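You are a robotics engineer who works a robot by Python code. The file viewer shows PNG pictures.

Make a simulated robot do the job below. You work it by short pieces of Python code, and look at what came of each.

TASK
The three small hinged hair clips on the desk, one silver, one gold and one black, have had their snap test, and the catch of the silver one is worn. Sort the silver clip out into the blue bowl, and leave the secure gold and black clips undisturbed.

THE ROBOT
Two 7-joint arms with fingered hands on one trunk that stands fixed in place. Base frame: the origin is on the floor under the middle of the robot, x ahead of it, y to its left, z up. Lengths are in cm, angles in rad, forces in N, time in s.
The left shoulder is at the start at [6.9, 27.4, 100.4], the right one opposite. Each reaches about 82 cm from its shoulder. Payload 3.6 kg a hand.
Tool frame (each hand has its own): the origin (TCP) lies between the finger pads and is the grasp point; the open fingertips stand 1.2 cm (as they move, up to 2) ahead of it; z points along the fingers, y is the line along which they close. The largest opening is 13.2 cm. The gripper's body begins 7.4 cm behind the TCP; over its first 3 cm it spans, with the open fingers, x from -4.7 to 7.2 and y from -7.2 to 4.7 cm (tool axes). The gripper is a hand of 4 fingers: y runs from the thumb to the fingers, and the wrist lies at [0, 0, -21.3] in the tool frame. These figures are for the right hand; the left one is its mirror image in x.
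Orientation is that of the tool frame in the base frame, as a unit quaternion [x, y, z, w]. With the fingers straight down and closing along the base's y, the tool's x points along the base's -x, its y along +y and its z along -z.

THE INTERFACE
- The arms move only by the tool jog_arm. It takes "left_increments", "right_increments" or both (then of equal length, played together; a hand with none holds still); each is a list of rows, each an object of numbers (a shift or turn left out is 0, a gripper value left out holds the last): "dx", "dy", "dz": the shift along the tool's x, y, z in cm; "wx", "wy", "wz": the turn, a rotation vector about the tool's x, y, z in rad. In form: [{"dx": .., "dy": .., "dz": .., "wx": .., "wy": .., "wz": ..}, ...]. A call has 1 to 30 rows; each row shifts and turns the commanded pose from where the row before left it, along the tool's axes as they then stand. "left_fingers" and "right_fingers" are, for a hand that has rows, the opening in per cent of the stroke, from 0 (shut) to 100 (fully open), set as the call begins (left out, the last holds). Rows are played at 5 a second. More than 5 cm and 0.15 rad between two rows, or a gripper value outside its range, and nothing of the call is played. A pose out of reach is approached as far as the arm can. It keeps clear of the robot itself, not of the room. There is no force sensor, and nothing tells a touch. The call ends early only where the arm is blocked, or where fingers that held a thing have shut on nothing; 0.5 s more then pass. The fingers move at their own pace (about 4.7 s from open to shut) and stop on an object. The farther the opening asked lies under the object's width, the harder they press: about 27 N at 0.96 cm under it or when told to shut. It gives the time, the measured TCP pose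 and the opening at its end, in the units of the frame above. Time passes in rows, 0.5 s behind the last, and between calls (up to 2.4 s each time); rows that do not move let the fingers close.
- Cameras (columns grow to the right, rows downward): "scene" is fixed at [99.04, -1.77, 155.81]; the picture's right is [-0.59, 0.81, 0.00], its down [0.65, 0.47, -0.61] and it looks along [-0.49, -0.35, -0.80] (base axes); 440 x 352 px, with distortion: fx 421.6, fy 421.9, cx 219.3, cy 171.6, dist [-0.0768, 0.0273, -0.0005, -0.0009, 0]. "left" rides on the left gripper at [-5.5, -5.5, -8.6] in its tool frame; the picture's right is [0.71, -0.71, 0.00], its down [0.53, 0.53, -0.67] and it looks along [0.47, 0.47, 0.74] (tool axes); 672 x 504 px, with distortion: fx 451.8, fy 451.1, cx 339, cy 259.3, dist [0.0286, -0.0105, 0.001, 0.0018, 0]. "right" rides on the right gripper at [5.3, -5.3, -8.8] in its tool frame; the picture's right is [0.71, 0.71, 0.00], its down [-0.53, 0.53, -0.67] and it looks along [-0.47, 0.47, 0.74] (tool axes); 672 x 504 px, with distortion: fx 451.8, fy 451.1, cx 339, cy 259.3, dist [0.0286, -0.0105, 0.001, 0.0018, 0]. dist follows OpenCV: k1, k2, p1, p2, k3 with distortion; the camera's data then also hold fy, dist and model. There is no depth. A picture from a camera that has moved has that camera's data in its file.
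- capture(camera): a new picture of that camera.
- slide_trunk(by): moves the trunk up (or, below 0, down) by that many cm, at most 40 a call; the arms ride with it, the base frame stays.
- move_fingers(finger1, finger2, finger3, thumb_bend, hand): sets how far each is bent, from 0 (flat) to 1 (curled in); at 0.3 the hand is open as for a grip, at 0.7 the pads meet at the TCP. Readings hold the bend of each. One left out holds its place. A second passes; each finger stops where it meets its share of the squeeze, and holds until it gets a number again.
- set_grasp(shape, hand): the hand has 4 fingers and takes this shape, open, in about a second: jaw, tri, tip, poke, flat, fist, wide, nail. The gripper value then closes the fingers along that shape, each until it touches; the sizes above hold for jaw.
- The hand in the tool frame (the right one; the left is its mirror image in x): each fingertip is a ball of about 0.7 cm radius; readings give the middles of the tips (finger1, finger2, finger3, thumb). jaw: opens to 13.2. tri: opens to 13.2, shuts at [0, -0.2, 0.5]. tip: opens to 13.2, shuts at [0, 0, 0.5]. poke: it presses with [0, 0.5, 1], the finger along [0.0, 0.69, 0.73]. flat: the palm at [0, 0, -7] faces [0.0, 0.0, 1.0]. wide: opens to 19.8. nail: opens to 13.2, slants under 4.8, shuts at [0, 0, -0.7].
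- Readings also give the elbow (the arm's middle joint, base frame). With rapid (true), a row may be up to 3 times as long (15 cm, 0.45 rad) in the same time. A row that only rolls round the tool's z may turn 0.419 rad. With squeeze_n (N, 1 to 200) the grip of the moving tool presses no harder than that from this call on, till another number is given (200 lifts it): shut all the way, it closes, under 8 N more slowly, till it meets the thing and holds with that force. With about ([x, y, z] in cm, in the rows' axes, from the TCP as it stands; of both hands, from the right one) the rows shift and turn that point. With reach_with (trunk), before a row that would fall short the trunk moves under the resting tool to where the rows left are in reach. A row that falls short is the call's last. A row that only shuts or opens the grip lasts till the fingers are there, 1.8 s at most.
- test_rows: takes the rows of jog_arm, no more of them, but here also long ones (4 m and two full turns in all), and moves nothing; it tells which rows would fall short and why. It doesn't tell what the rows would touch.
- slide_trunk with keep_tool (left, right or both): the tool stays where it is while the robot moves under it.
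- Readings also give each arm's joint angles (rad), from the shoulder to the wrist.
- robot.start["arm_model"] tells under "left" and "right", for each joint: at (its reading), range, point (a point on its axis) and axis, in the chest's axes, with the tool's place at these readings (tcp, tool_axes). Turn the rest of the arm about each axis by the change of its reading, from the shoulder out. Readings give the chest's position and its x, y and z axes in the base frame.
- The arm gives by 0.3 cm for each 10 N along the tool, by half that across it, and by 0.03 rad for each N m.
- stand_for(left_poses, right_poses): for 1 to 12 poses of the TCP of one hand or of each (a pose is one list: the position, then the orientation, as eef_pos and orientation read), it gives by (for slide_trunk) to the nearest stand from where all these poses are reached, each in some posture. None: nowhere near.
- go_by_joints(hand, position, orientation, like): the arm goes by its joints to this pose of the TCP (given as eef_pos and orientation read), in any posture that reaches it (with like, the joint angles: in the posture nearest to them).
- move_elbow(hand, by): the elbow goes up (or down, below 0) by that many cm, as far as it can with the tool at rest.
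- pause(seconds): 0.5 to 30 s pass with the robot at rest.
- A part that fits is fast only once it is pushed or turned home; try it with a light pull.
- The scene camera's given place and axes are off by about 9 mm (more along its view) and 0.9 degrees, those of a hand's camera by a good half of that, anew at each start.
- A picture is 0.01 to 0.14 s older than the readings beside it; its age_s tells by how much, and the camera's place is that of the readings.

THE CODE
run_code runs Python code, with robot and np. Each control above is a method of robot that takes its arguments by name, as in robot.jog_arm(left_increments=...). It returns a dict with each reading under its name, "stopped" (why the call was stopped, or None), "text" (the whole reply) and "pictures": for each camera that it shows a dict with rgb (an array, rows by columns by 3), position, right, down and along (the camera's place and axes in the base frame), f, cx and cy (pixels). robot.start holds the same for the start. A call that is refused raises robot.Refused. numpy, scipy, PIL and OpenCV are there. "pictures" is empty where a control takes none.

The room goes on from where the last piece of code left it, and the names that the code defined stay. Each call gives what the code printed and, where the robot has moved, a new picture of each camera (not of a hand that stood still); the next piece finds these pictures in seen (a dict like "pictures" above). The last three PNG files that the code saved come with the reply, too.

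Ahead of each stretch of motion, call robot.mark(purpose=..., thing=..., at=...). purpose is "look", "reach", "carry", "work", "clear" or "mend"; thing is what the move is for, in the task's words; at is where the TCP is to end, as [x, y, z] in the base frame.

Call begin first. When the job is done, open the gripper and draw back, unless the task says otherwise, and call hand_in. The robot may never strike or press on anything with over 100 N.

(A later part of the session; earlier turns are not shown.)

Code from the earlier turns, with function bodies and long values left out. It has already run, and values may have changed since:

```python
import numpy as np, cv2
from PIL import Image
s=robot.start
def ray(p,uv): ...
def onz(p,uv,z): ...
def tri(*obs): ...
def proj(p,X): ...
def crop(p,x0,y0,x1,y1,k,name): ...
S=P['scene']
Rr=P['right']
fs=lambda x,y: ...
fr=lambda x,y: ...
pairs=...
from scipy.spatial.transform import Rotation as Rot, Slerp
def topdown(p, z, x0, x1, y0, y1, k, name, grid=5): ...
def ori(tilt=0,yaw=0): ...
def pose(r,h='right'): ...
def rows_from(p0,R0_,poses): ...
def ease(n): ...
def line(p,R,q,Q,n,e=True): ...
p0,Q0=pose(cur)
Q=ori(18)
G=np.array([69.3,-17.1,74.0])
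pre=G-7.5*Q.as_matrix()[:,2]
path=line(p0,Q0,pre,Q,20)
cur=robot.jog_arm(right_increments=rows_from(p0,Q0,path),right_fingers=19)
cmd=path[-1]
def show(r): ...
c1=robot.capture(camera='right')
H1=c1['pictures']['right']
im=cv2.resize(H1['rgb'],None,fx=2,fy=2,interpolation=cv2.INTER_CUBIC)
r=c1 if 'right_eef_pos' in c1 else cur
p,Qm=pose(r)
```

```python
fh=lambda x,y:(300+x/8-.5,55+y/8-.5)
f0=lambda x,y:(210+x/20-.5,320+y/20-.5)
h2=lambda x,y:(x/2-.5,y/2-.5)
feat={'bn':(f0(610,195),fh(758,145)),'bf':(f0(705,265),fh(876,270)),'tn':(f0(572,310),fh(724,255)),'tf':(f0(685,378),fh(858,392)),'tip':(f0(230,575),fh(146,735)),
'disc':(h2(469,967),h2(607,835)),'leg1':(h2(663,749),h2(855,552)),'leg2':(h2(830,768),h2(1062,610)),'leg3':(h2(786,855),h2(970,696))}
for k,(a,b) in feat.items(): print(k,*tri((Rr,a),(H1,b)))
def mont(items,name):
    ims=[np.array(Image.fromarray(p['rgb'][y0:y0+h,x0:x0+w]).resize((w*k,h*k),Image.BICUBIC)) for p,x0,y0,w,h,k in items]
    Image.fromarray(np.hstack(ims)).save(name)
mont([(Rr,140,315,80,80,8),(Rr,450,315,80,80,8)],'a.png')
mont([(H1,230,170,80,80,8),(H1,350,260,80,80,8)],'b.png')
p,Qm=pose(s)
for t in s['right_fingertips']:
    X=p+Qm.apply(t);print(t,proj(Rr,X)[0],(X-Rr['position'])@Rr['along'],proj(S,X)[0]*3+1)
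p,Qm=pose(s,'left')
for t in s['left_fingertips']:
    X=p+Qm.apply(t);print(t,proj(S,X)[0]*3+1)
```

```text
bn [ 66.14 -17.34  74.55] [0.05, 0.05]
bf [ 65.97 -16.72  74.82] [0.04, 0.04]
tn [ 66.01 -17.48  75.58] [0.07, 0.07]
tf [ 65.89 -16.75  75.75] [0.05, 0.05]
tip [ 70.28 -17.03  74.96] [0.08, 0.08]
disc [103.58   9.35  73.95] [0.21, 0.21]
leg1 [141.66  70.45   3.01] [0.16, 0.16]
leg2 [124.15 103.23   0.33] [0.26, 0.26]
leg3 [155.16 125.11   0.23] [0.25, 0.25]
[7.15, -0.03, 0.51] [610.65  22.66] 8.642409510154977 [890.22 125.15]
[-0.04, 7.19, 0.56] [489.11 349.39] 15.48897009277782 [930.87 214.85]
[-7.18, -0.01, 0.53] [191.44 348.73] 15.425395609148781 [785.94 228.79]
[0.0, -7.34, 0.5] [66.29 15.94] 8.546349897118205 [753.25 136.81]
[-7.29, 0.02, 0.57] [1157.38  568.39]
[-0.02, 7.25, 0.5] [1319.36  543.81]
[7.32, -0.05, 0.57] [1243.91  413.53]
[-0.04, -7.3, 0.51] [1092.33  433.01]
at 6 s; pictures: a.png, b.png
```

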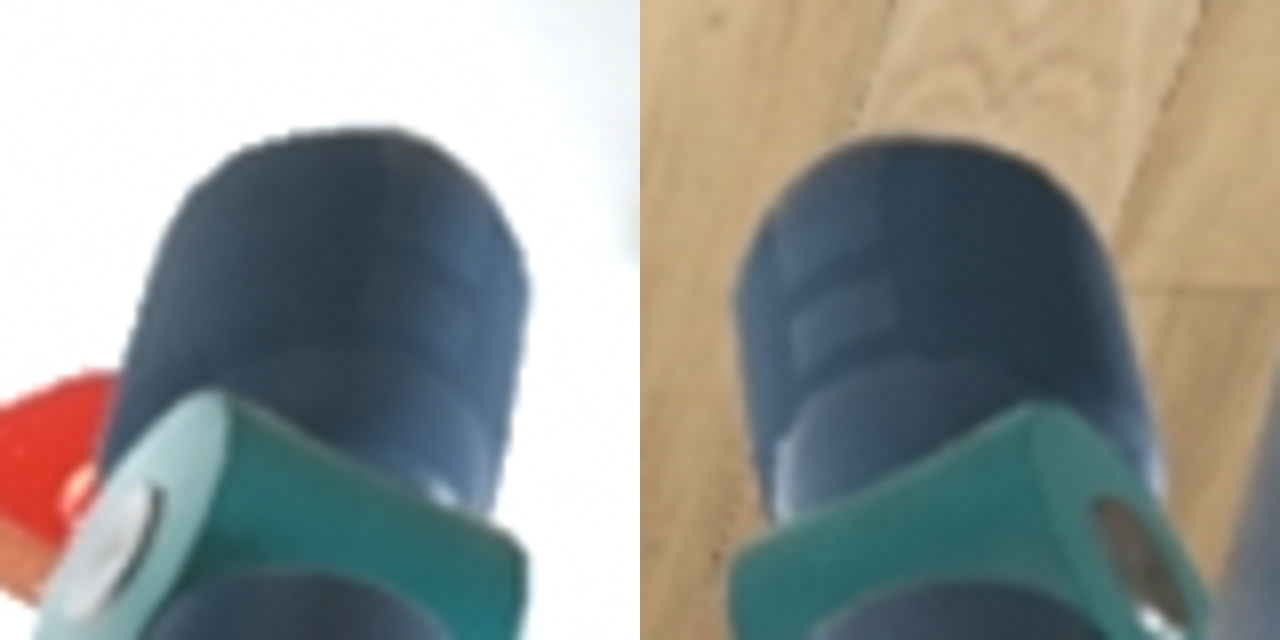

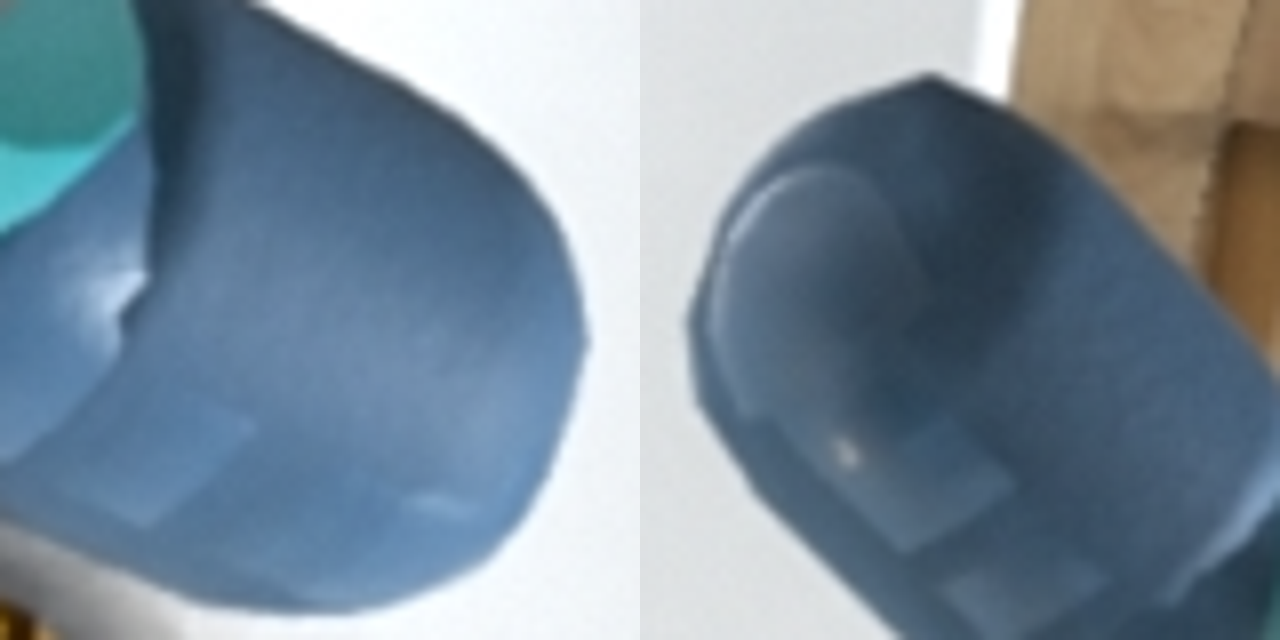

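```python
print(c1.keys())
S1=robot.capture(camera='scene')['pictures']['scene']
np.set_printoptions(precision=3,suppress=True)
for nm,pic,r in (('start',Rr,s),('H1',H1,cur),('H1call',cur['pictures'].get('right'),cur)):
    if pic is None: continue
    p,Qm=pose(r);print(nm,Qm.inv().apply(pic['position']-p),[Qm.inv().apply(pic[a]) for a in('right','down','along')])
print(cur['text'])
crop(S1,170,215,290,352,8,'a.png')
mont([(S,230,20,90,70,7),(S,345,128,95,70,7)],'b.png')
crop(H1,120,215,280,310,7,'c.png')
```

```text
dict_keys(['stopped', 'text', 'taken', 'pictures'])
start [ 5.257 -5.371 -8.909] [array([0.708, 0.706, 0.   ]), array([-0.525,  0.527, -0.668]), array([-0.472,  0.473,  0.744])]
H1 [ 5.367 -5.265 -8.675] [array([0.707, 0.707, 0.   ]), array([-0.526,  0.526, -0.668]), array([-0.473,  0.473,  0.744])]
time: 5.8
left_eef_pos: [41.83, -2.55, 97.6]
left_orientation: [0.0, 1.0, -0.001, -0.001]
left_opening: 13.19
left_shape: jaw
left_bend: [0.3, 0.3, 0.3, 0.3]
left_fingertips: [[-7.29, 0.02, 0.57], [-0.02, 7.25, 0.5], [7.32, -0.05, 0.57], [-0.04, -7.3, 0.51]]
left_joint angles: [1.974, 0.417, -1.035, 1.407, -1.316, 1.866, -0.084]
left_elbow: [36.77, 24.42, 109.92]
right_eef_pos: [66.87, -17.07, 81.51]
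right_orientation: [0.0, 0.988, -0.001, 0.156]
right_opening: 2.51
right_shape: nail
right_bend: [0.09, 0.68, 0.09, 0.56]
right_fingertips: [[9.18, 0.02, -0.63], [0.04, 1.82, -0.74], [-9.23, 0.02, -0.57], [-0.02, -1.91, -0.68]]
right_joint angles: [1.618, 0.654, -1.215, 1.089, -1.794, 1.395, 2.349]
right_elbow: [37.41, -34.84, 100.62]
right joints allow a turn about the tool's z of: [0.698, -5.236]
trunk travel left (down, up): [-25.8, 41.8]
chest position: [2.74, -0.05, 98.09]
chest axes: [[0.9913, 0.0001, -0.1313], [-0.0001, 1.0, 0.0], [0.1313, 0.0, 0.9913]]
at 6 s; pictures: a.png, b.png, c.png
```

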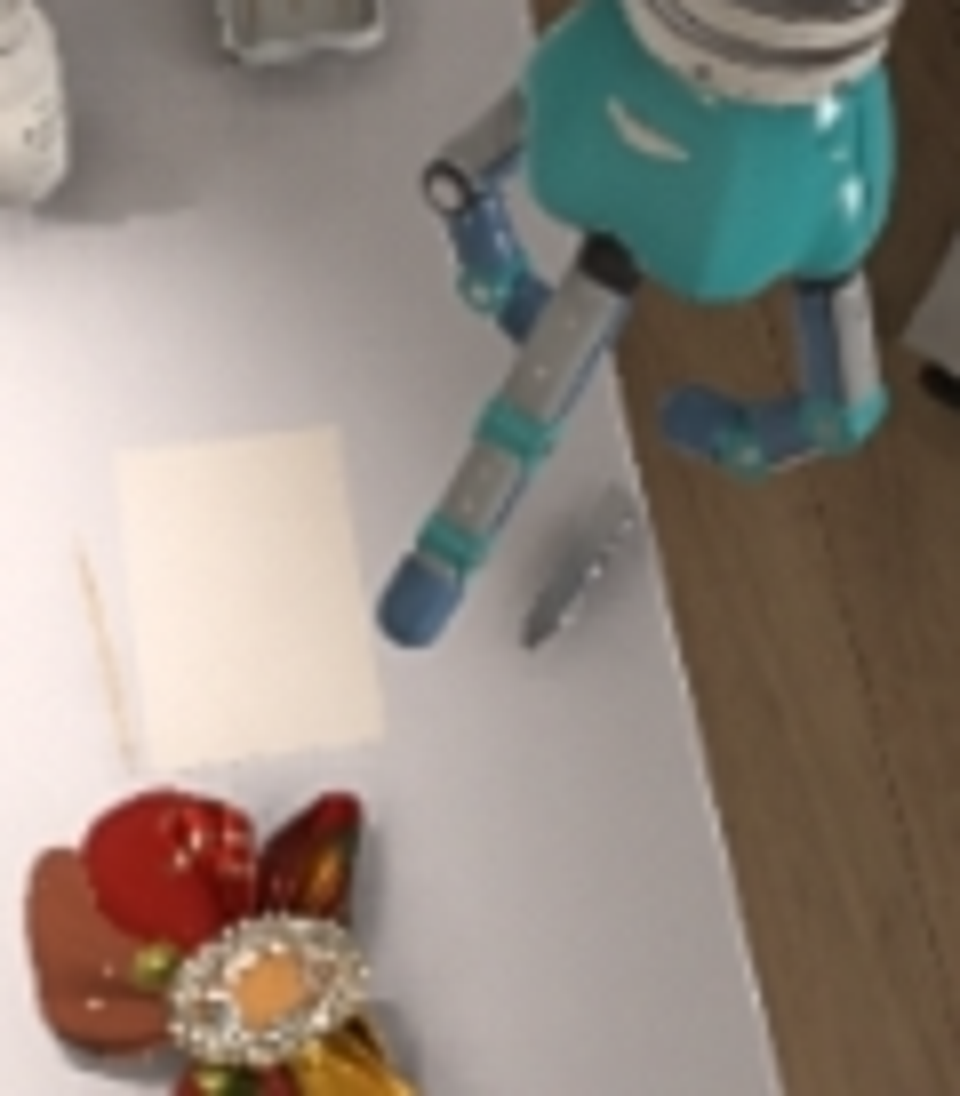

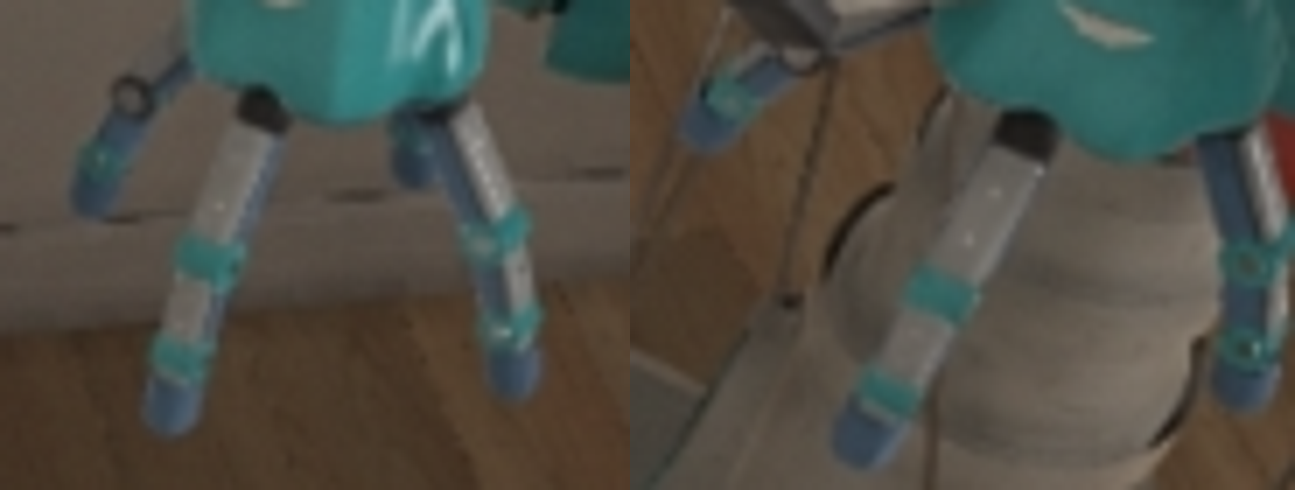

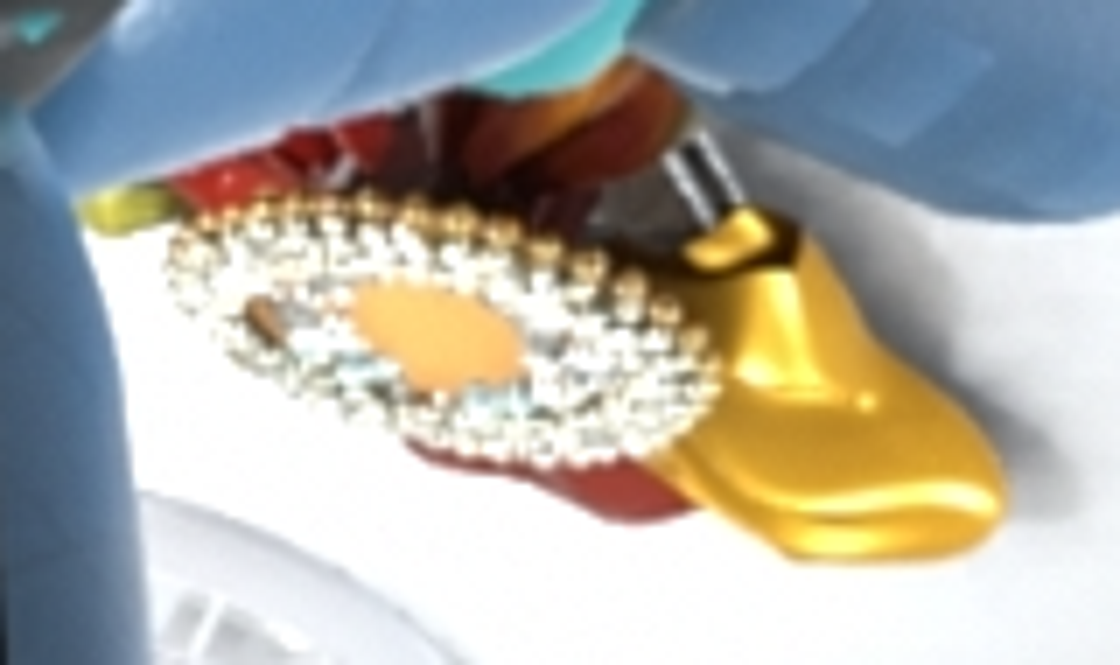

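```python
from scipy.optimize import least_squares
def fix(p,x):
    M=np.array([p['right'],p['down'],p['along']]).T
    M2=M@Rot.from_rotvec(x[3:6]).as_matrix()
    q=dict(p);q['position']=np.array(p['position'])+M@x[:3];q['right'],q['down'],q['along']=M2.T
    return q
g=lambda x0,y0,k:(lambda x,y:(x0+x/k-.5,y0+y/k-.5))
ga=g(170,215,8);gb=g(230,20,7);gc=g(345-90,128,7);gd=g(120,215,7)
def tipw(r,h,i):
    p,Qm=pose(r,h);return p+Qm.apply(r[h+'_fingertips'][i])
cur1=cur
pics={'S':S,'R0':Rr,'H1':H1}
known=[('S',gb(172,410),tipw(s,'right',2),1),('S',gb(515,377),tipw(s,'right',1),1),('S',gb(95,195),tipw(s,'right',3),1),('S',gb(413,163),tipw(s,'right',0),1),
('S',gc(862,440),tipw(s,'left',0),1),('S',gc(1243,383),tipw(s,'left',1),1),('S',gc(707,127),tipw(s,'left',3),1),
('S',ga(412,615),tipw(cur1,'right',2),1),('S',ga(690,418),tipw(cur1,'right',1),1.5),
('R0',(183,351),tipw(s,'right',2),4),('R0',(485,352),tipw(s,'right',1),4),
('H1',(272,215),tipw(cur1,'right',3)-[0,0,.1],7),('H1',(384.5,299.5),tipw(cur1,'right',1)-[0,0,.1],7)]
tracks={k:{'R0':a,'H1':b} for k,(a,b) in feat.items()}
tracks['tip']['S']=ga(529,645)
for k,(a,b) in pairs.items():
    if k!='tip': tracks[k]={'S':a,'R0':b}
tracks['gem']={'S':ga(270,988),'H1':gd(440,337)}
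tracks['green']={'S':ga(155,965),'H1':gd(125,205)}
tracks['pick']={'S':ga(77,530),'H1':h2(53,10)}
def solve(known,tracks,pics):
    names=list(tracks)
    X0=np.concatenate([tri(*[(pics[c],uv) for c,uv in tracks[k].items()])[0] for k in names])
    cs=[c for c in pics if c!='S']
    def cams(x):
        F={c:fix(p,x[:6] if c=='S' else x[6:12]) for c,p in pics.items()}
        for i,c in enumerate(cs): F[c]['position']=F[c]['position']+x[12+3*i:15+3*i]
        return F
    n0=12+3*len(cs)
    def res(x):
        F=cams(x);r=[x[:3]/[.5,.5,.8],x[3:6]/.01,x[6:9]/[.3,.3,.4],x[9:12]/.006,x[12:n0]/.04]
        for c,uv,X,sg in known: r.append((proj(F[c],X)[0]-uv)/sg)
        for i,k in enumerate(names):
            X=x[n0+3*i:n0+3*i+3]
            for c,uv in tracks[k].items(): r.append((proj(F[c],X)[0]-uv)/1.0)
        return np.concatenate(r)
    o=least_squares(res,np.r_[np.zeros(n0),X0],loss='soft_l1')
    C=np.linalg.inv(o.jac.T@o.jac);sd=np.sqrt(np.diag(C))
    print('cost',o.cost,'scene',o.x[:6],'hand',o.x[6:12],sd[6:12])
    X={k:o.x[n0+3*i:n0+3*i+3] for i,k in enumerate(names)}
    for i,k in enumerate(names): print(k,X[k],sd[n0+3*i:n0+3*i+3])
    F=cams(o.x)
    print([ (c,(proj(F[c],Xk)[0]-uv).round(1)) for c,uv,Xk,sg in known])
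    return o.x,F,X
xs,F,X=solve(known,tracks,pics)
```

```text
cost 8.164831739867061 scene [ 0.17  -0.104  0.093  0.003  0.015  0.003] hand [ 0.08   0.07   0.015  0.006  0.003 -0.002] [0.089 0.097 0.207 0.004 0.003 0.005]
bn [ 66.389 -16.992  73.83 ] [0.258 0.189 0.427]
bf [ 66.237 -16.327  74.084] [0.258 0.206 0.429]
tn [ 66.291 -17.087  74.852] [0.272 0.198 0.436]
tf [ 66.189 -16.315  74.986] [0.272 0.219 0.437]
tip [ 70.855 -16.558  74.066] [0.169 0.117 0.229]
disc [102.594   9.062  73.808] [1.447 1.022 0.514]
leg1 [144.274  73.998  -1.255] [5.102 5.375 5.35 ]
leg2 [124.911 106.002  -2.71 ] [2.464 4.253 3.475]
leg3 [156.878 128.925  -3.345] [4.639 6.655 4.578]
tp1a [ 55.983 -36.811  73.816] [0.216 0.157 0.291]
tp1b [ 60.382 -32.658  74.246] [0.208 0.15  0.264]
tp2a [ 55.028 -36.198  74.136] [0.203 0.153 0.281]
tp2b [ 59.281 -31.814  74.471] [0.211 0.151 0.265]
tp3a [ 54.431 -35.485  74.064] [0.204 0.153 0.285]
tp3b [ 58.404 -30.919  74.45 ] [0.211 0.153 0.267]
tr1 [ 55.721 -38.316  74.926] [0.207 0.155 0.277]
tr2 [ 52.743 -35.283  74.725] [0.196 0.15  0.28 ]
tr3 [ 58.83  -29.376  74.63 ] [0.197 0.147 0.256]
tr4 [ 61.747 -32.49   74.806] [0.207 0.148 0.256]
gem [ 81.803 -16.476  76.014] [0.216 0.119 0.167]
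green [ 82.852 -18.823  75.889] [0.223 0.122 0.169]
pick [ 74.964 -27.296  74.08 ] [0.295 0.201 0.288]
[('S', array([ 0.2, -0.3])), ('S', array([-0.7, -0.3])), ('S', array([ 0.3, -0.2])), ('S', array([0.4, 0.5])), ('S', array([0.2, 0.2])), ('S', array([-0.7, -0.1])), ('S', array([ 0.7, -0.1])), ('S', array([-0.5,  0.1])), ('S', array([-0.6, -1.4])), ('R0', array([ 3.5, -1.3])), ('R0', array([-0.1, -1.3])), ('H1', array([-0.4,  6.6])), ('H1', array([-1.1,  3.4]))]
at 6 s; pictures: none, as the robot has not moved
```

```python
for z in (73.9,74.1):
    print([onz(F['H1'],uv,z+dz).round(2) for uv,dz in ((fh(758,145),.05),(fh(876,270),.05),(fh(724,255),1.0),(fh(858,392),1.0),(fh(132,712),.2),(fh(165,755),.2),(fh(545,352),.45))])
G=np.array([68.2,-16.7,74.0])
tgt=G-2.3*Q.as_matrix()[:,2]
off=np.array([-.1,0,.27])   # measured minus my commanded
path=line(cmd[0],cmd[1],tgt-off,Q,6)
cur=robot.jog_arm(right_increments=rows_from(*cmd,path));cmd=path[-1]
show(cur);print(tgt,cmd[0])
```

```text
[array([ 66.33, -17.03,  73.95]), array([ 66.3 , -16.27,  73.95]), array([ 66.26, -17.1 ,  74.9 ]), array([ 66.23, -16.27,  74.9 ]), array([ 70.78, -16.72,  74.1 ]), array([ 70.84, -16.42,  74.1 ]), array([ 67.49, -17.02,  74.35])]
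[array([ 66.22, -17.11,  74.15]), array([ 66.2 , -16.35,  74.15]), array([ 66.15, -17.18,  75.1 ]), array([ 66.13, -16.36,  75.1 ]), array([ 70.61, -16.79,  74.3 ]), array([ 70.68, -16.51,  74.3 ]), array([ 67.37, -17.1 ,  74.55])]
None 7.4
  eef_pos [67.4, -16.49, 76.18]
  orientation [-0.001, 0.988, 0.0, 0.156]
  opening 2.51
  bend [0.09, 0.68, 0.09, 0.56]
  fingertips [[9.18, 0.02, -0.63], [0.04, 1.82, -0.74], [-9.23, 0.02, -0.57], [-0.02, -1.91, -0.68]]
  joint angles [1.55, 0.602, -1.243, 1.035, -1.836, 1.309, 2.344]
  elbow [37.59, -33.97, 97.77]
[ 67.489 -16.7    76.187] [ 67.589 -16.7    75.917]
at 7 s; pictures: scene, right
```

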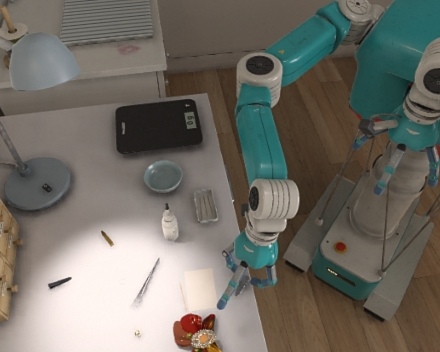

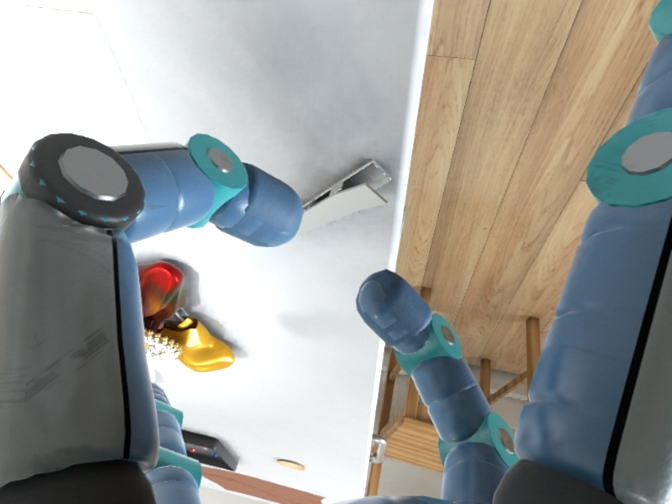

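```python
H2=robot.capture(camera='right')['pictures']['right'];cur2=cur
p,Qm=pose(cur);print(Qm.inv().apply(H2['position']-p), H2['position']-Qm.apply([5.3,-5.3,-8.8]))
F2=fix(H2,xs[6:12])
for k in ('bn','bf','tn','tf','tip','disc'): print(k,proj(F2,X[k])[0],(proj(F2,X[k])[0]+.5-[280,145])*8)
crop(H2,280,145,420,255,8,'a.png')
crop(H2,0,0,672,504,2,'b.png')
```

```text
[ 5.221 -5.347 -8.774] [ 67.483 -16.537  76.179]
bn [370.456 155.121] [727.651  84.969]
bf [389.742 174.904] [881.934 243.23 ]
tn [363.355 178.237] [670.839 269.895]
tf [385.913 198.927] [851.304 435.416]
tip [280.696 228.937] [  9.565 675.493]
disc [289.684 462.258] [  81.475 2542.061]
at 7 s; pictures: a.png, b.png
```

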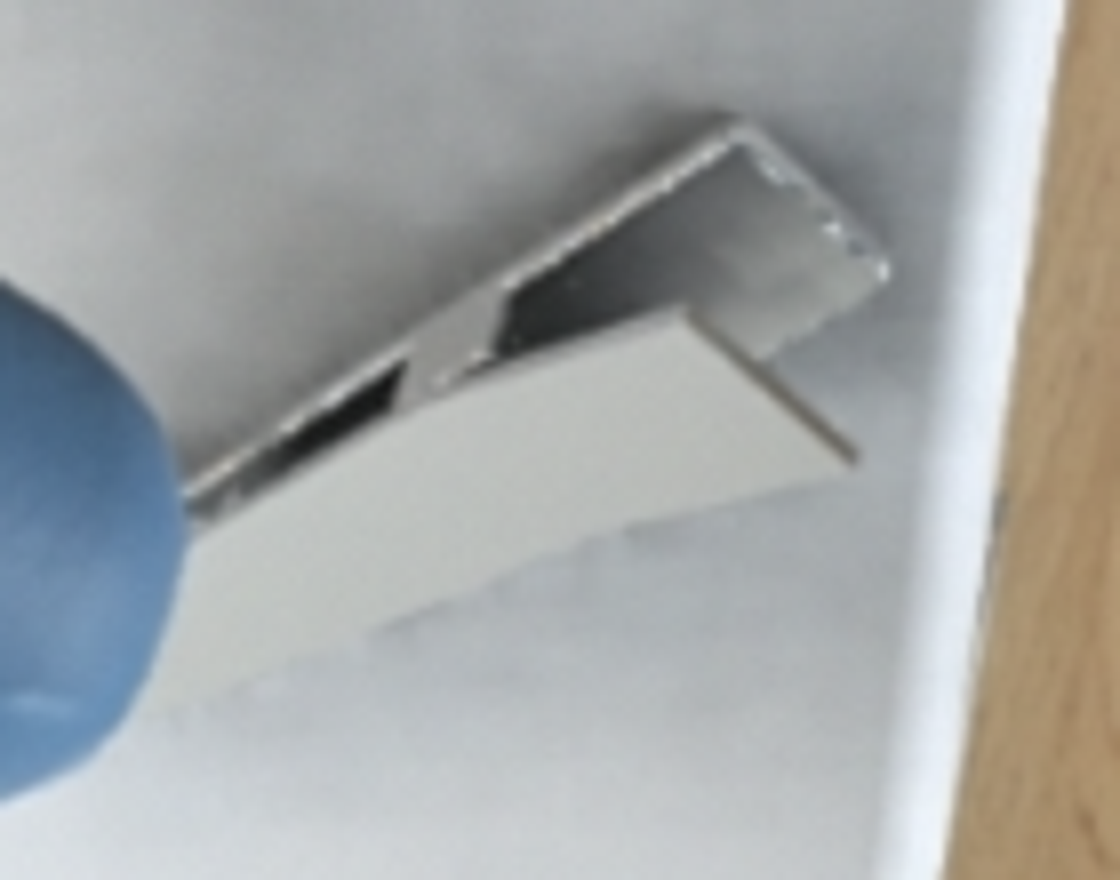

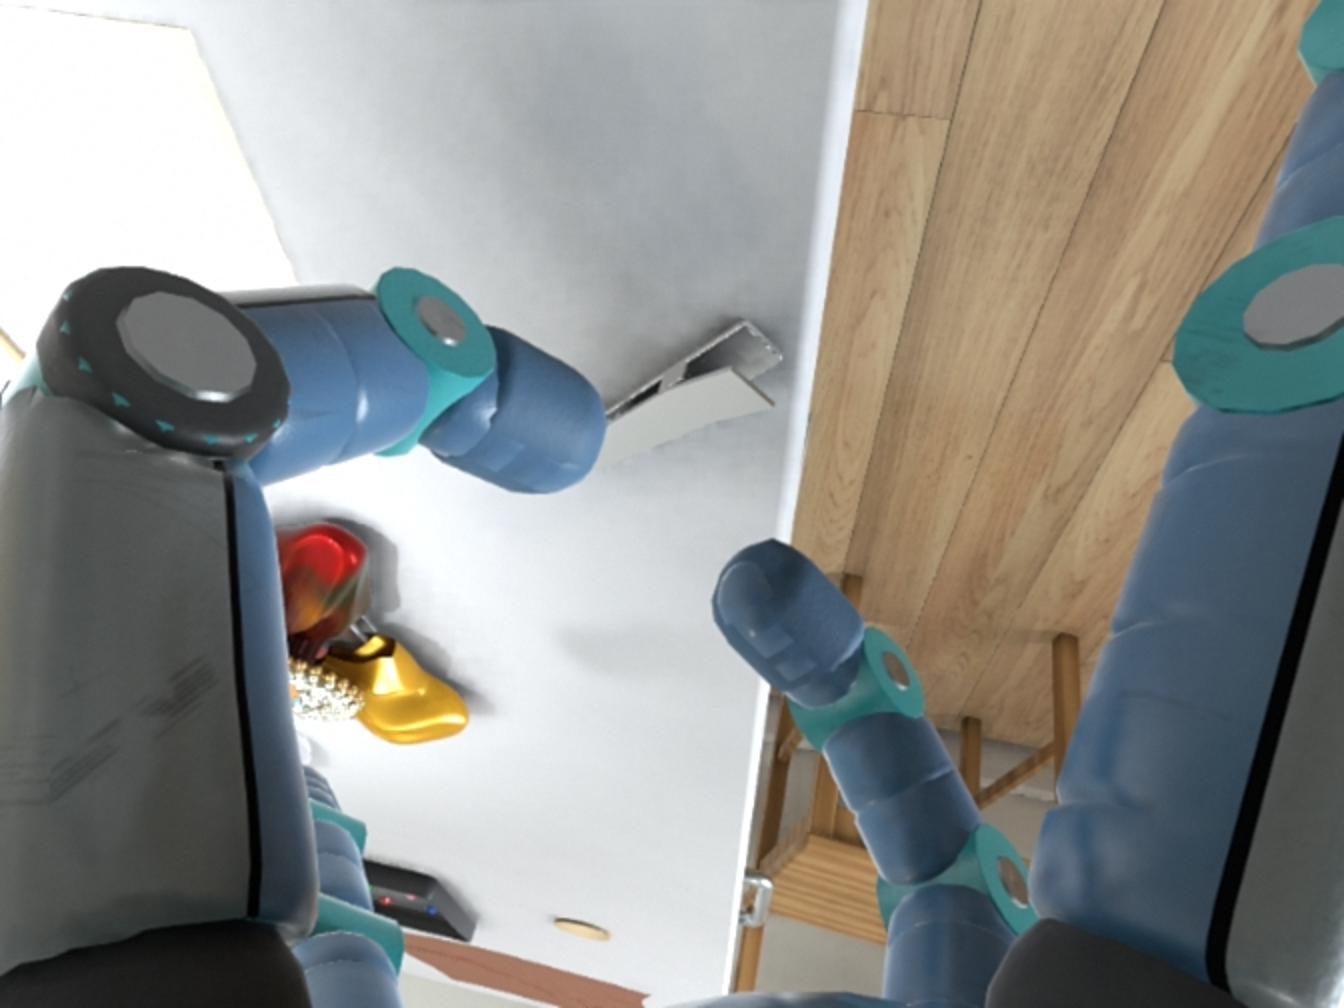

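```python
f2=g(280,145,8);pics['H2']=H2
for k,uv in {'bn':f2(742,122),'bf':f2(890,270),'tn':f2(682,310),'tf':f2(857,465),'disc':h2(582,929),'leg1':h2(852,575),'leg2':h2(1065,636),'leg3':h2(970,718)}.items(): tracks[k]['H2']=uv
tracks['fl']={'H1':h2(948,95),'H2':h2(948,119)}
tracks['hinge']={'H1':fh(485,378),'H2':f2(408,360)}
xs,F,X=solve(known,tracks,pics)
for z in (73.9,74.1):
    print('edge',[onz(F['H2'],h2(*uv),z).round(2) for uv in ((838,0),(808,300),(778,520),(755,720),(866,0),(822,300),(793,520))])
    print([onz(F['H2'],f2(*uv),z).round(2) for uv in ((742,118),(890,265),(185,485),(450,315))])
```

```text
cost 10.418550378046714 scene [ 0.126 -0.08   0.135  0.004  0.016  0.003] hand [0.057 0.027 0.012 0.003 0.004 0.   ] [0.084 0.089 0.204 0.002 0.002 0.004]
bn [ 66.28  -17.027  74.059] [0.22  0.164 0.273]
bf [ 66.192 -16.343  74.207] [0.215 0.171 0.262]
tn [ 66.177 -17.136  75.082] [0.213 0.159 0.244]
tf [ 66.139 -16.345  75.119] [0.209 0.167 0.238]
tip [ 70.832 -16.539  74.126] [0.169 0.117 0.211]
disc [102.283   8.914  74.074] [0.787 0.58  0.268]
leg1 [142.349  72.134   1.2  ] [4.073 4.41  4.174]
leg2 [123.318 103.419   0.072] [2.032 3.656 2.814]
leg3 [154.345 125.466  -0.31 ] [3.537 5.232 3.421]
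tp1a [ 55.972 -36.763  73.838] [0.211 0.151 0.275]
tp1b [ 60.377 -32.619  74.277] [0.204 0.146 0.245]
tp2a [ 55.019 -36.152  74.158] [0.198 0.148 0.266]
tp2b [ 59.277 -31.775  74.504] [0.207 0.148 0.248]
tp3a [ 54.423 -35.439  74.089] [0.199 0.148 0.27 ]
tp3b [ 58.401 -30.88   74.486] [0.207 0.15  0.25 ]
tr1 [ 55.709 -38.272  74.94 ] [0.202 0.15  0.263]
tr2 [ 52.736 -35.238  74.749] [0.19  0.145 0.267]
tr3 [ 58.829 -29.338  74.67 ] [0.193 0.144 0.238]
tr4 [ 61.742 -32.453  74.836] [0.203 0.145 0.237]
gem [ 81.786 -16.454  76.051] [0.216 0.118 0.158]
green [ 82.832 -18.799  75.92 ] [0.223 0.121 0.16 ]
pick [ 74.94  -27.254  74.091] [0.303 0.197 0.29 ]
fl [84.134  9.945 13.701] [2.681 3.47  7.758]
hinge [ 67.91  -16.984  74.191] [0.246 0.165 0.271]
[('S', array([ 0.1, -0.3])), ('S', array([-0.7, -0.3])), ('S', array([ 0.2, -0.3])), ('S', array([0.3, 0.5])), ('S', array([0.2, 0.2])), ('S', array([-0.7, -0. ])), ('S', array([ 0.7, -0.1])), ('S', array([-0.6,  0.1])), ('S', array([-0.7, -1.4])), ('R0', array([ 4.1, -0.9])), ('R0', array([ 0.3, -1.6])), ('H1', array([-0.4,  6.1])), ('H1', array([-1. ,  2.5]))]
edge [array([ 63.03, -19.3 ,  73.9 ]), array([ 65.51, -16.72,  73.9 ]), array([ 68.93, -13.36,  73.9 ]), array([74.88, -7.4 , 73.9 ]), array([ 62.84, -19.13,  73.9 ]), array([ 65.37, -16.61,  73.9 ]), array([ 68.7 , -13.24,  73.9 ])]
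[array([ 66.38, -16.95,  73.9 ]), array([ 66.41, -16.17,  73.9 ]), array([ 69.44, -16.85,  73.9 ]), array([ 67.88, -16.88,  73.9 ])]
edge [array([ 62.96, -19.36,  74.1 ]), array([ 65.38, -16.83,  74.1 ]), array([ 68.73, -13.55,  74.1 ]), array([74.54, -7.72, 74.1 ]), array([ 62.77, -19.19,  74.1 ]), array([ 65.24, -16.73,  74.1 ]), array([ 68.5 , -13.43,  74.1 ])]
[array([ 66.24, -17.05,  74.1 ]), array([ 66.26, -16.3 ,  74.1 ]), array([ 69.23, -16.96,  74.1 ]), array([ 67.7 , -16.99,  74.1 ])]
at 7 s; pictures: none, as the robot has not moved
```

```python
robot.mark(purpose="reach",thing="silver hair clip",at=[68.35,-16.6,74.05])
d=np.array([68.35,-16.6,74.03])-np.array([67.46,-16.53,76.18])
path=line(cmd[0],cmd[1],cmd[0]+d,Q,5)
cur=robot.jog_arm(right_increments=rows_from(*cmd,path),right_fingers=15);cmd=path[-1]
show(cur)
H3=robot.capture(camera='right')['pictures']['right']
p,Qm=pose(cur);print(H3['position']-Qm.apply([5.3,-5.3,-8.8]))
F3=fix(H3,xs[6:12])
for k in ('bn','bf','tn','tf','tip'): print(k,(proj(F3,X[k])[0]+.5-[240,170])*6)
crop(H3,240,170,440,340,6,'a.png')
```

```text
None 8.7
  eef_pos [68.42, -16.8, 74.13]
  orientation [0.0, 0.988, 0.001, 0.155]
  opening 1.96
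  bend [0.06, 0.7, 0.06, 0.57]
  fingertips [[9.51, 0.05, -0.72], [-0.02, 1.59, -0.67], [-9.44, 0.05, -0.81], [0.01, -1.69, -0.76]]
  joint angles [1.527, 0.555, -1.251, 0.946, -1.845, 1.267, 2.3]
  elbow [37.76, -32.8, 96.79]
[ 68.219 -16.574  73.986]
bn [842.841 252.692]
bf [974.54 378.4 ]
tn [793.955 443.192]
tf [949.921 569.235]
tip [220.283 661.809]
at 9 s; pictures: scene, right, a.png
```

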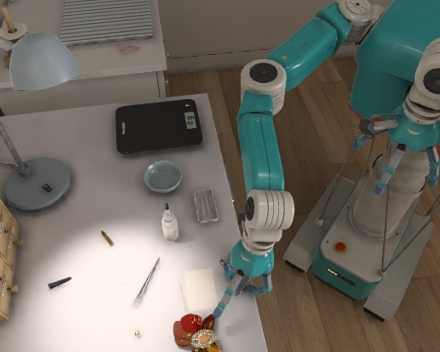

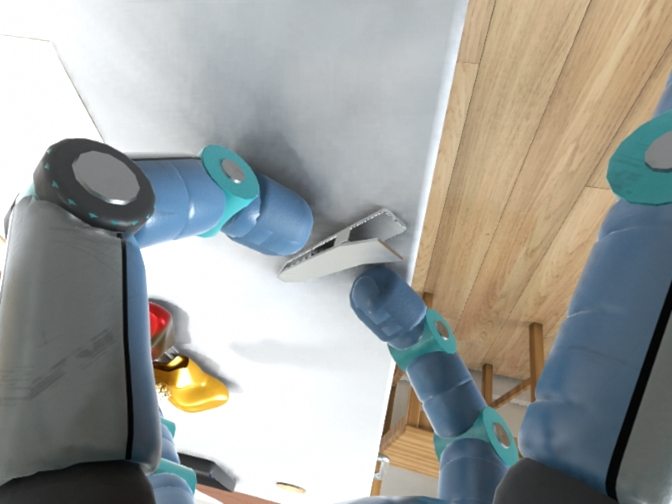

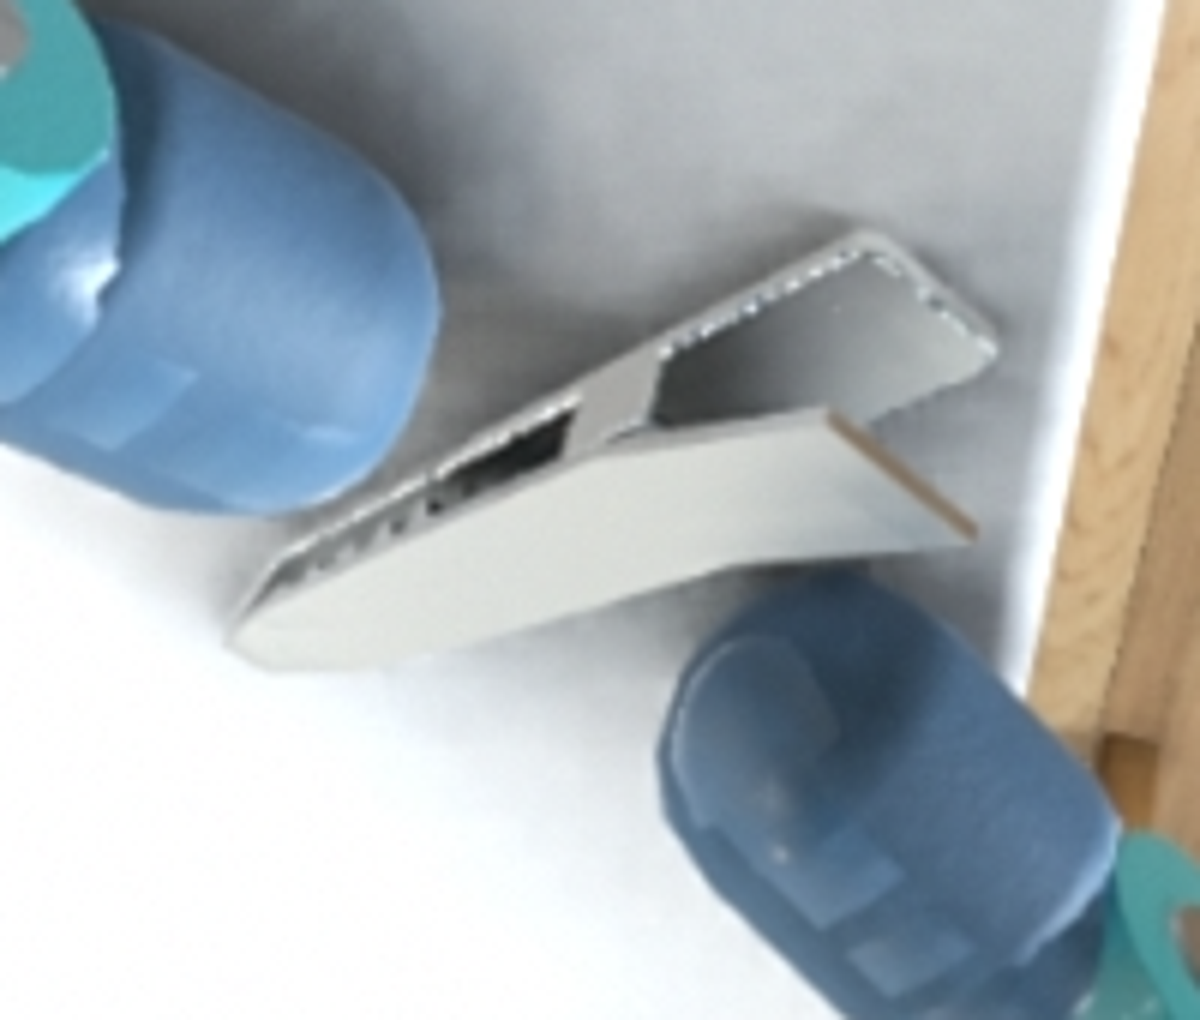

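```python
path=[(cmd[0]+[0,0,-.07],Q)]*7
cur=robot.jog_arm(right_increments=rows_from(*cmd,path),right_fingers=0,squeeze_n=5);cmd=path[-1]
show(cur)
H4=robot.capture(camera='right')['pictures']['right']
p,Qm=pose(cur);print(H4['position']-Qm.apply([5.3,-5.3,-8.8]))
crop(H4,240,170,440,340,6,'a.png')
SF=F['S']
for z in (76,76.5,77,77.5):
    pts=np.array([onz(SF,fs(*uv),z) for uv in ((62,190),(335,175),(200,70),(195,302),(100,105),(300,105),(100,268),(300,255))])
    A=np.c_[2*pts[:,:2],np.ones(8)];c=np.linalg.lstsq(A,(pts[:,:2]**2).sum(1),rcond=None)[0];print(z,c[:2],np.sqrt(c[2]+c[0]**2+c[1]**2))
topdown(SF,74.05,35,95,-75,-5,16,'b.png')
crop(S,135,150,195,205,16,'c.png')
```

```text
None 11.2
  eef_pos [68.34, -16.75, 74.15]
  orientation [0.0, 0.988, 0.0, 0.157]
  opening 0.3
  bend [0.17, 0.74, 0.17, 0.63]
  fingertips [[8.4, -0.02, -0.02], [-0.03, 0.93, -0.69], [-8.41, 0.0, 0.01], [0.03, -0.84, -0.73]]
  joint angles [1.527, 0.557, -1.251, 0.949, -1.845, 1.267, 2.3]
  elbow [37.76, -32.8, 96.79]
[ 68.257 -16.73   74.076]
76 [ 57.109 -46.477] 4.743497487681604
76.5 [ 57.37  -46.197] 4.7137579150578865
77 [ 57.632 -45.917] 4.684018342434445
77.5 [ 57.894 -45.636] 4.654278769811675
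at 11 s; pictures: scene, right, a.png, b.png, c.png
```

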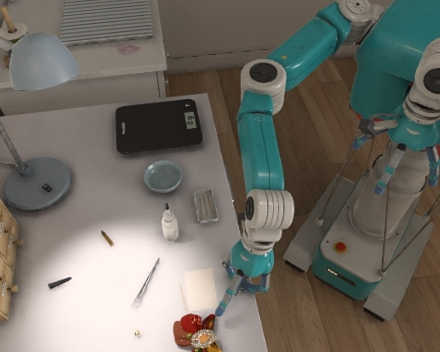

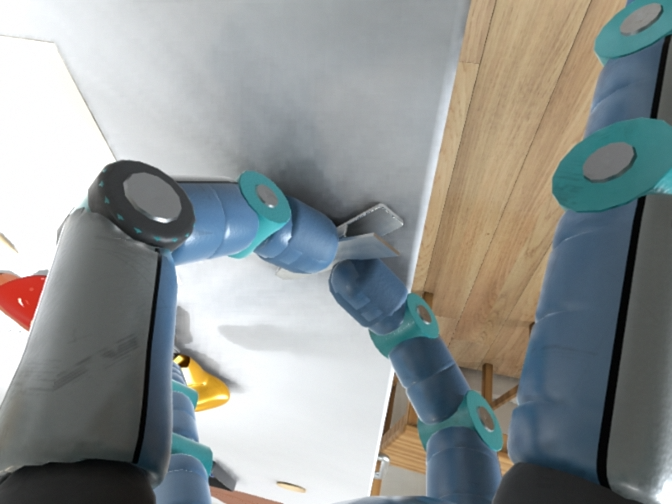

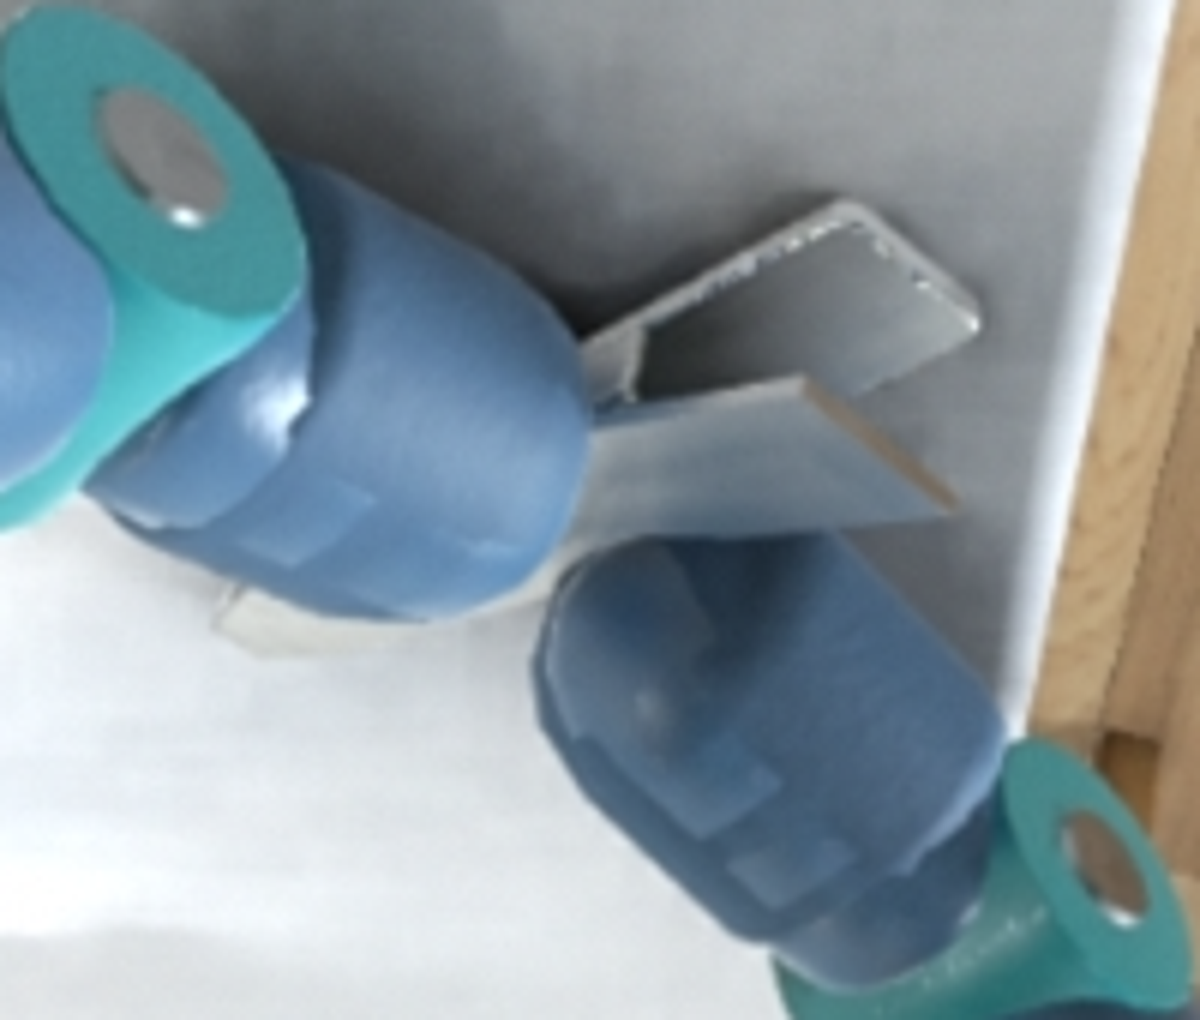

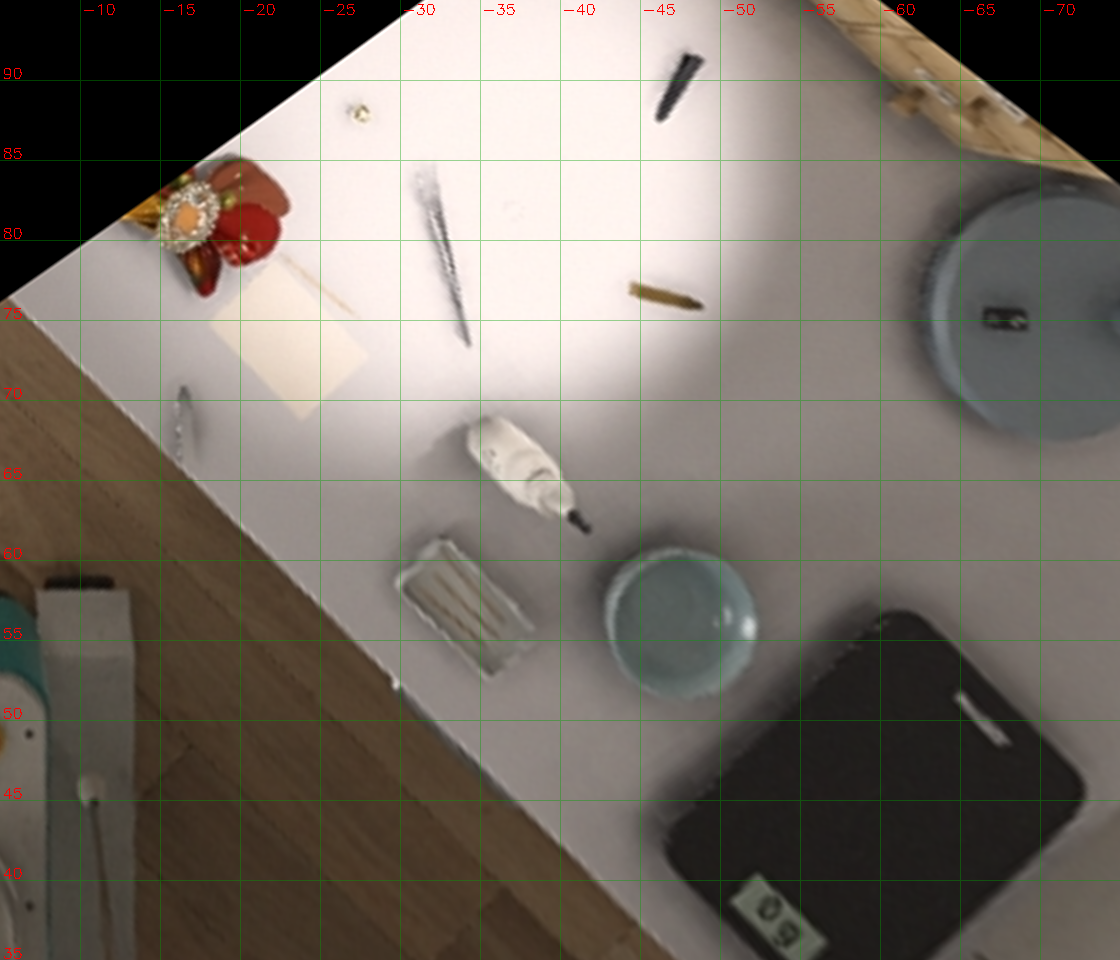

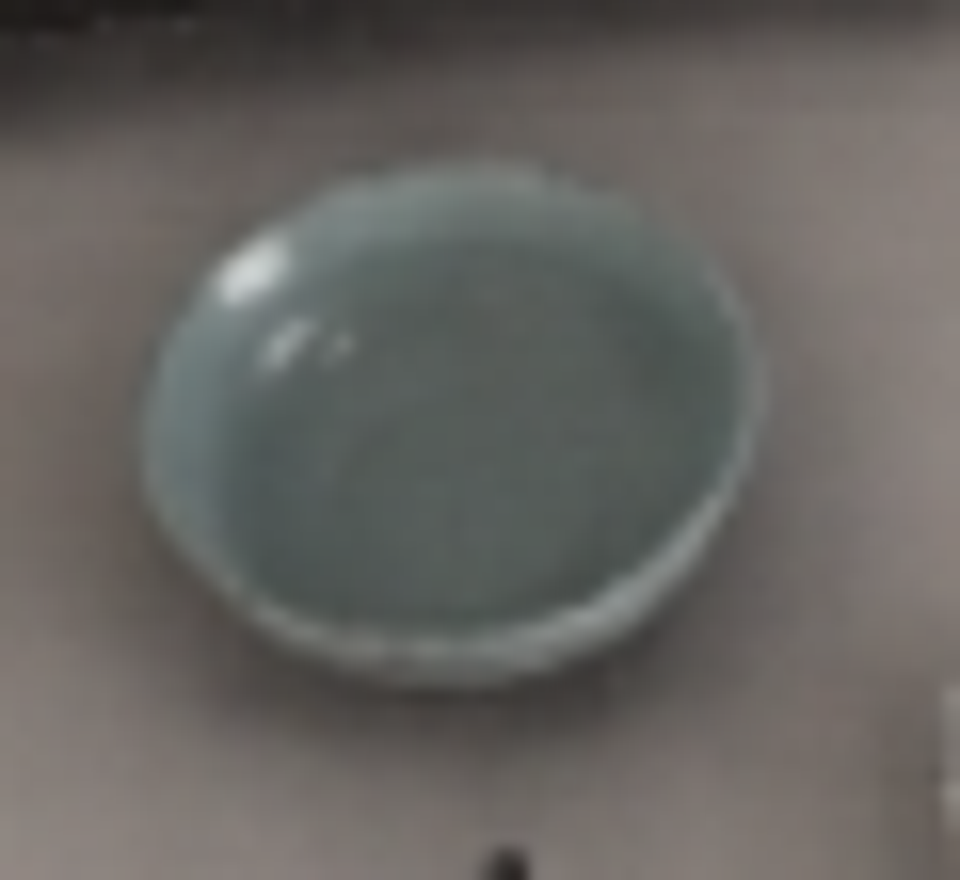

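```python
robot.mark(purpose="carry",thing="silver hair clip",at=[57.4,-46.1,75.6])
path=[(cmd[0]+[0,0,h],Q) for h in (.4,1.1,1.9,2.7,3.5)]
cur=robot.jog_arm(right_increments=rows_from(*cmd,path));cmd=path[-1]
show(cur);print(cmd[0])
H5=robot.capture(camera='right')['pictures']['right']
p,Qm=pose(cur);pt=H5['position']-Qm.apply([5.3,-5.3,-8.8]);print(pt)
crop(H5,240,170,440,340,6,'a.png')
F5=fix(H5,xs[6:12])
def ontool(uv,ax,val):
    o,d=ray(F5,uv);o=Qm.inv().apply(o-pt);d=Qm.inv().apply(d);return o+d*(val-o[ax])/d[ax]
for k,uv in {'th_dist':(266,196),'th_mid':(150,198),'f2_dist':(425,315),'f2_mid':(487,418)}.items(): print(k,ontool(uv,0,.95))
```

```text
None 12.6
  eef_pos [68.4, -16.82, 77.48]
  orientation [0.0, 0.988, 0.0, 0.157]
  opening 0.25
  bend [0.13, 0.74, 0.13, 0.63]
  fingertips [[8.78, 0.04, -0.29], [-0.03, 0.78, -0.76], [-8.8, 0.01, -0.29], [0.03, -0.84, -0.73]]
  joint angles [1.574, 0.579, -1.232, 0.967, -1.82, 1.319, 2.297]
  elbow [37.81, -33.2, 98.15]
[ 68.479 -16.77   77.197]
[ 68.327 -16.63   77.426]
th_dist [ 0.95  -2.771 -1.556]
th_mid [ 0.95  -4.553 -3.502]
f2_dist [ 0.95   2.183 -1.48 ]
f2_mid [ 0.95   4.001 -3.457]
at 13 s; pictures: scene, right, a.png
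```

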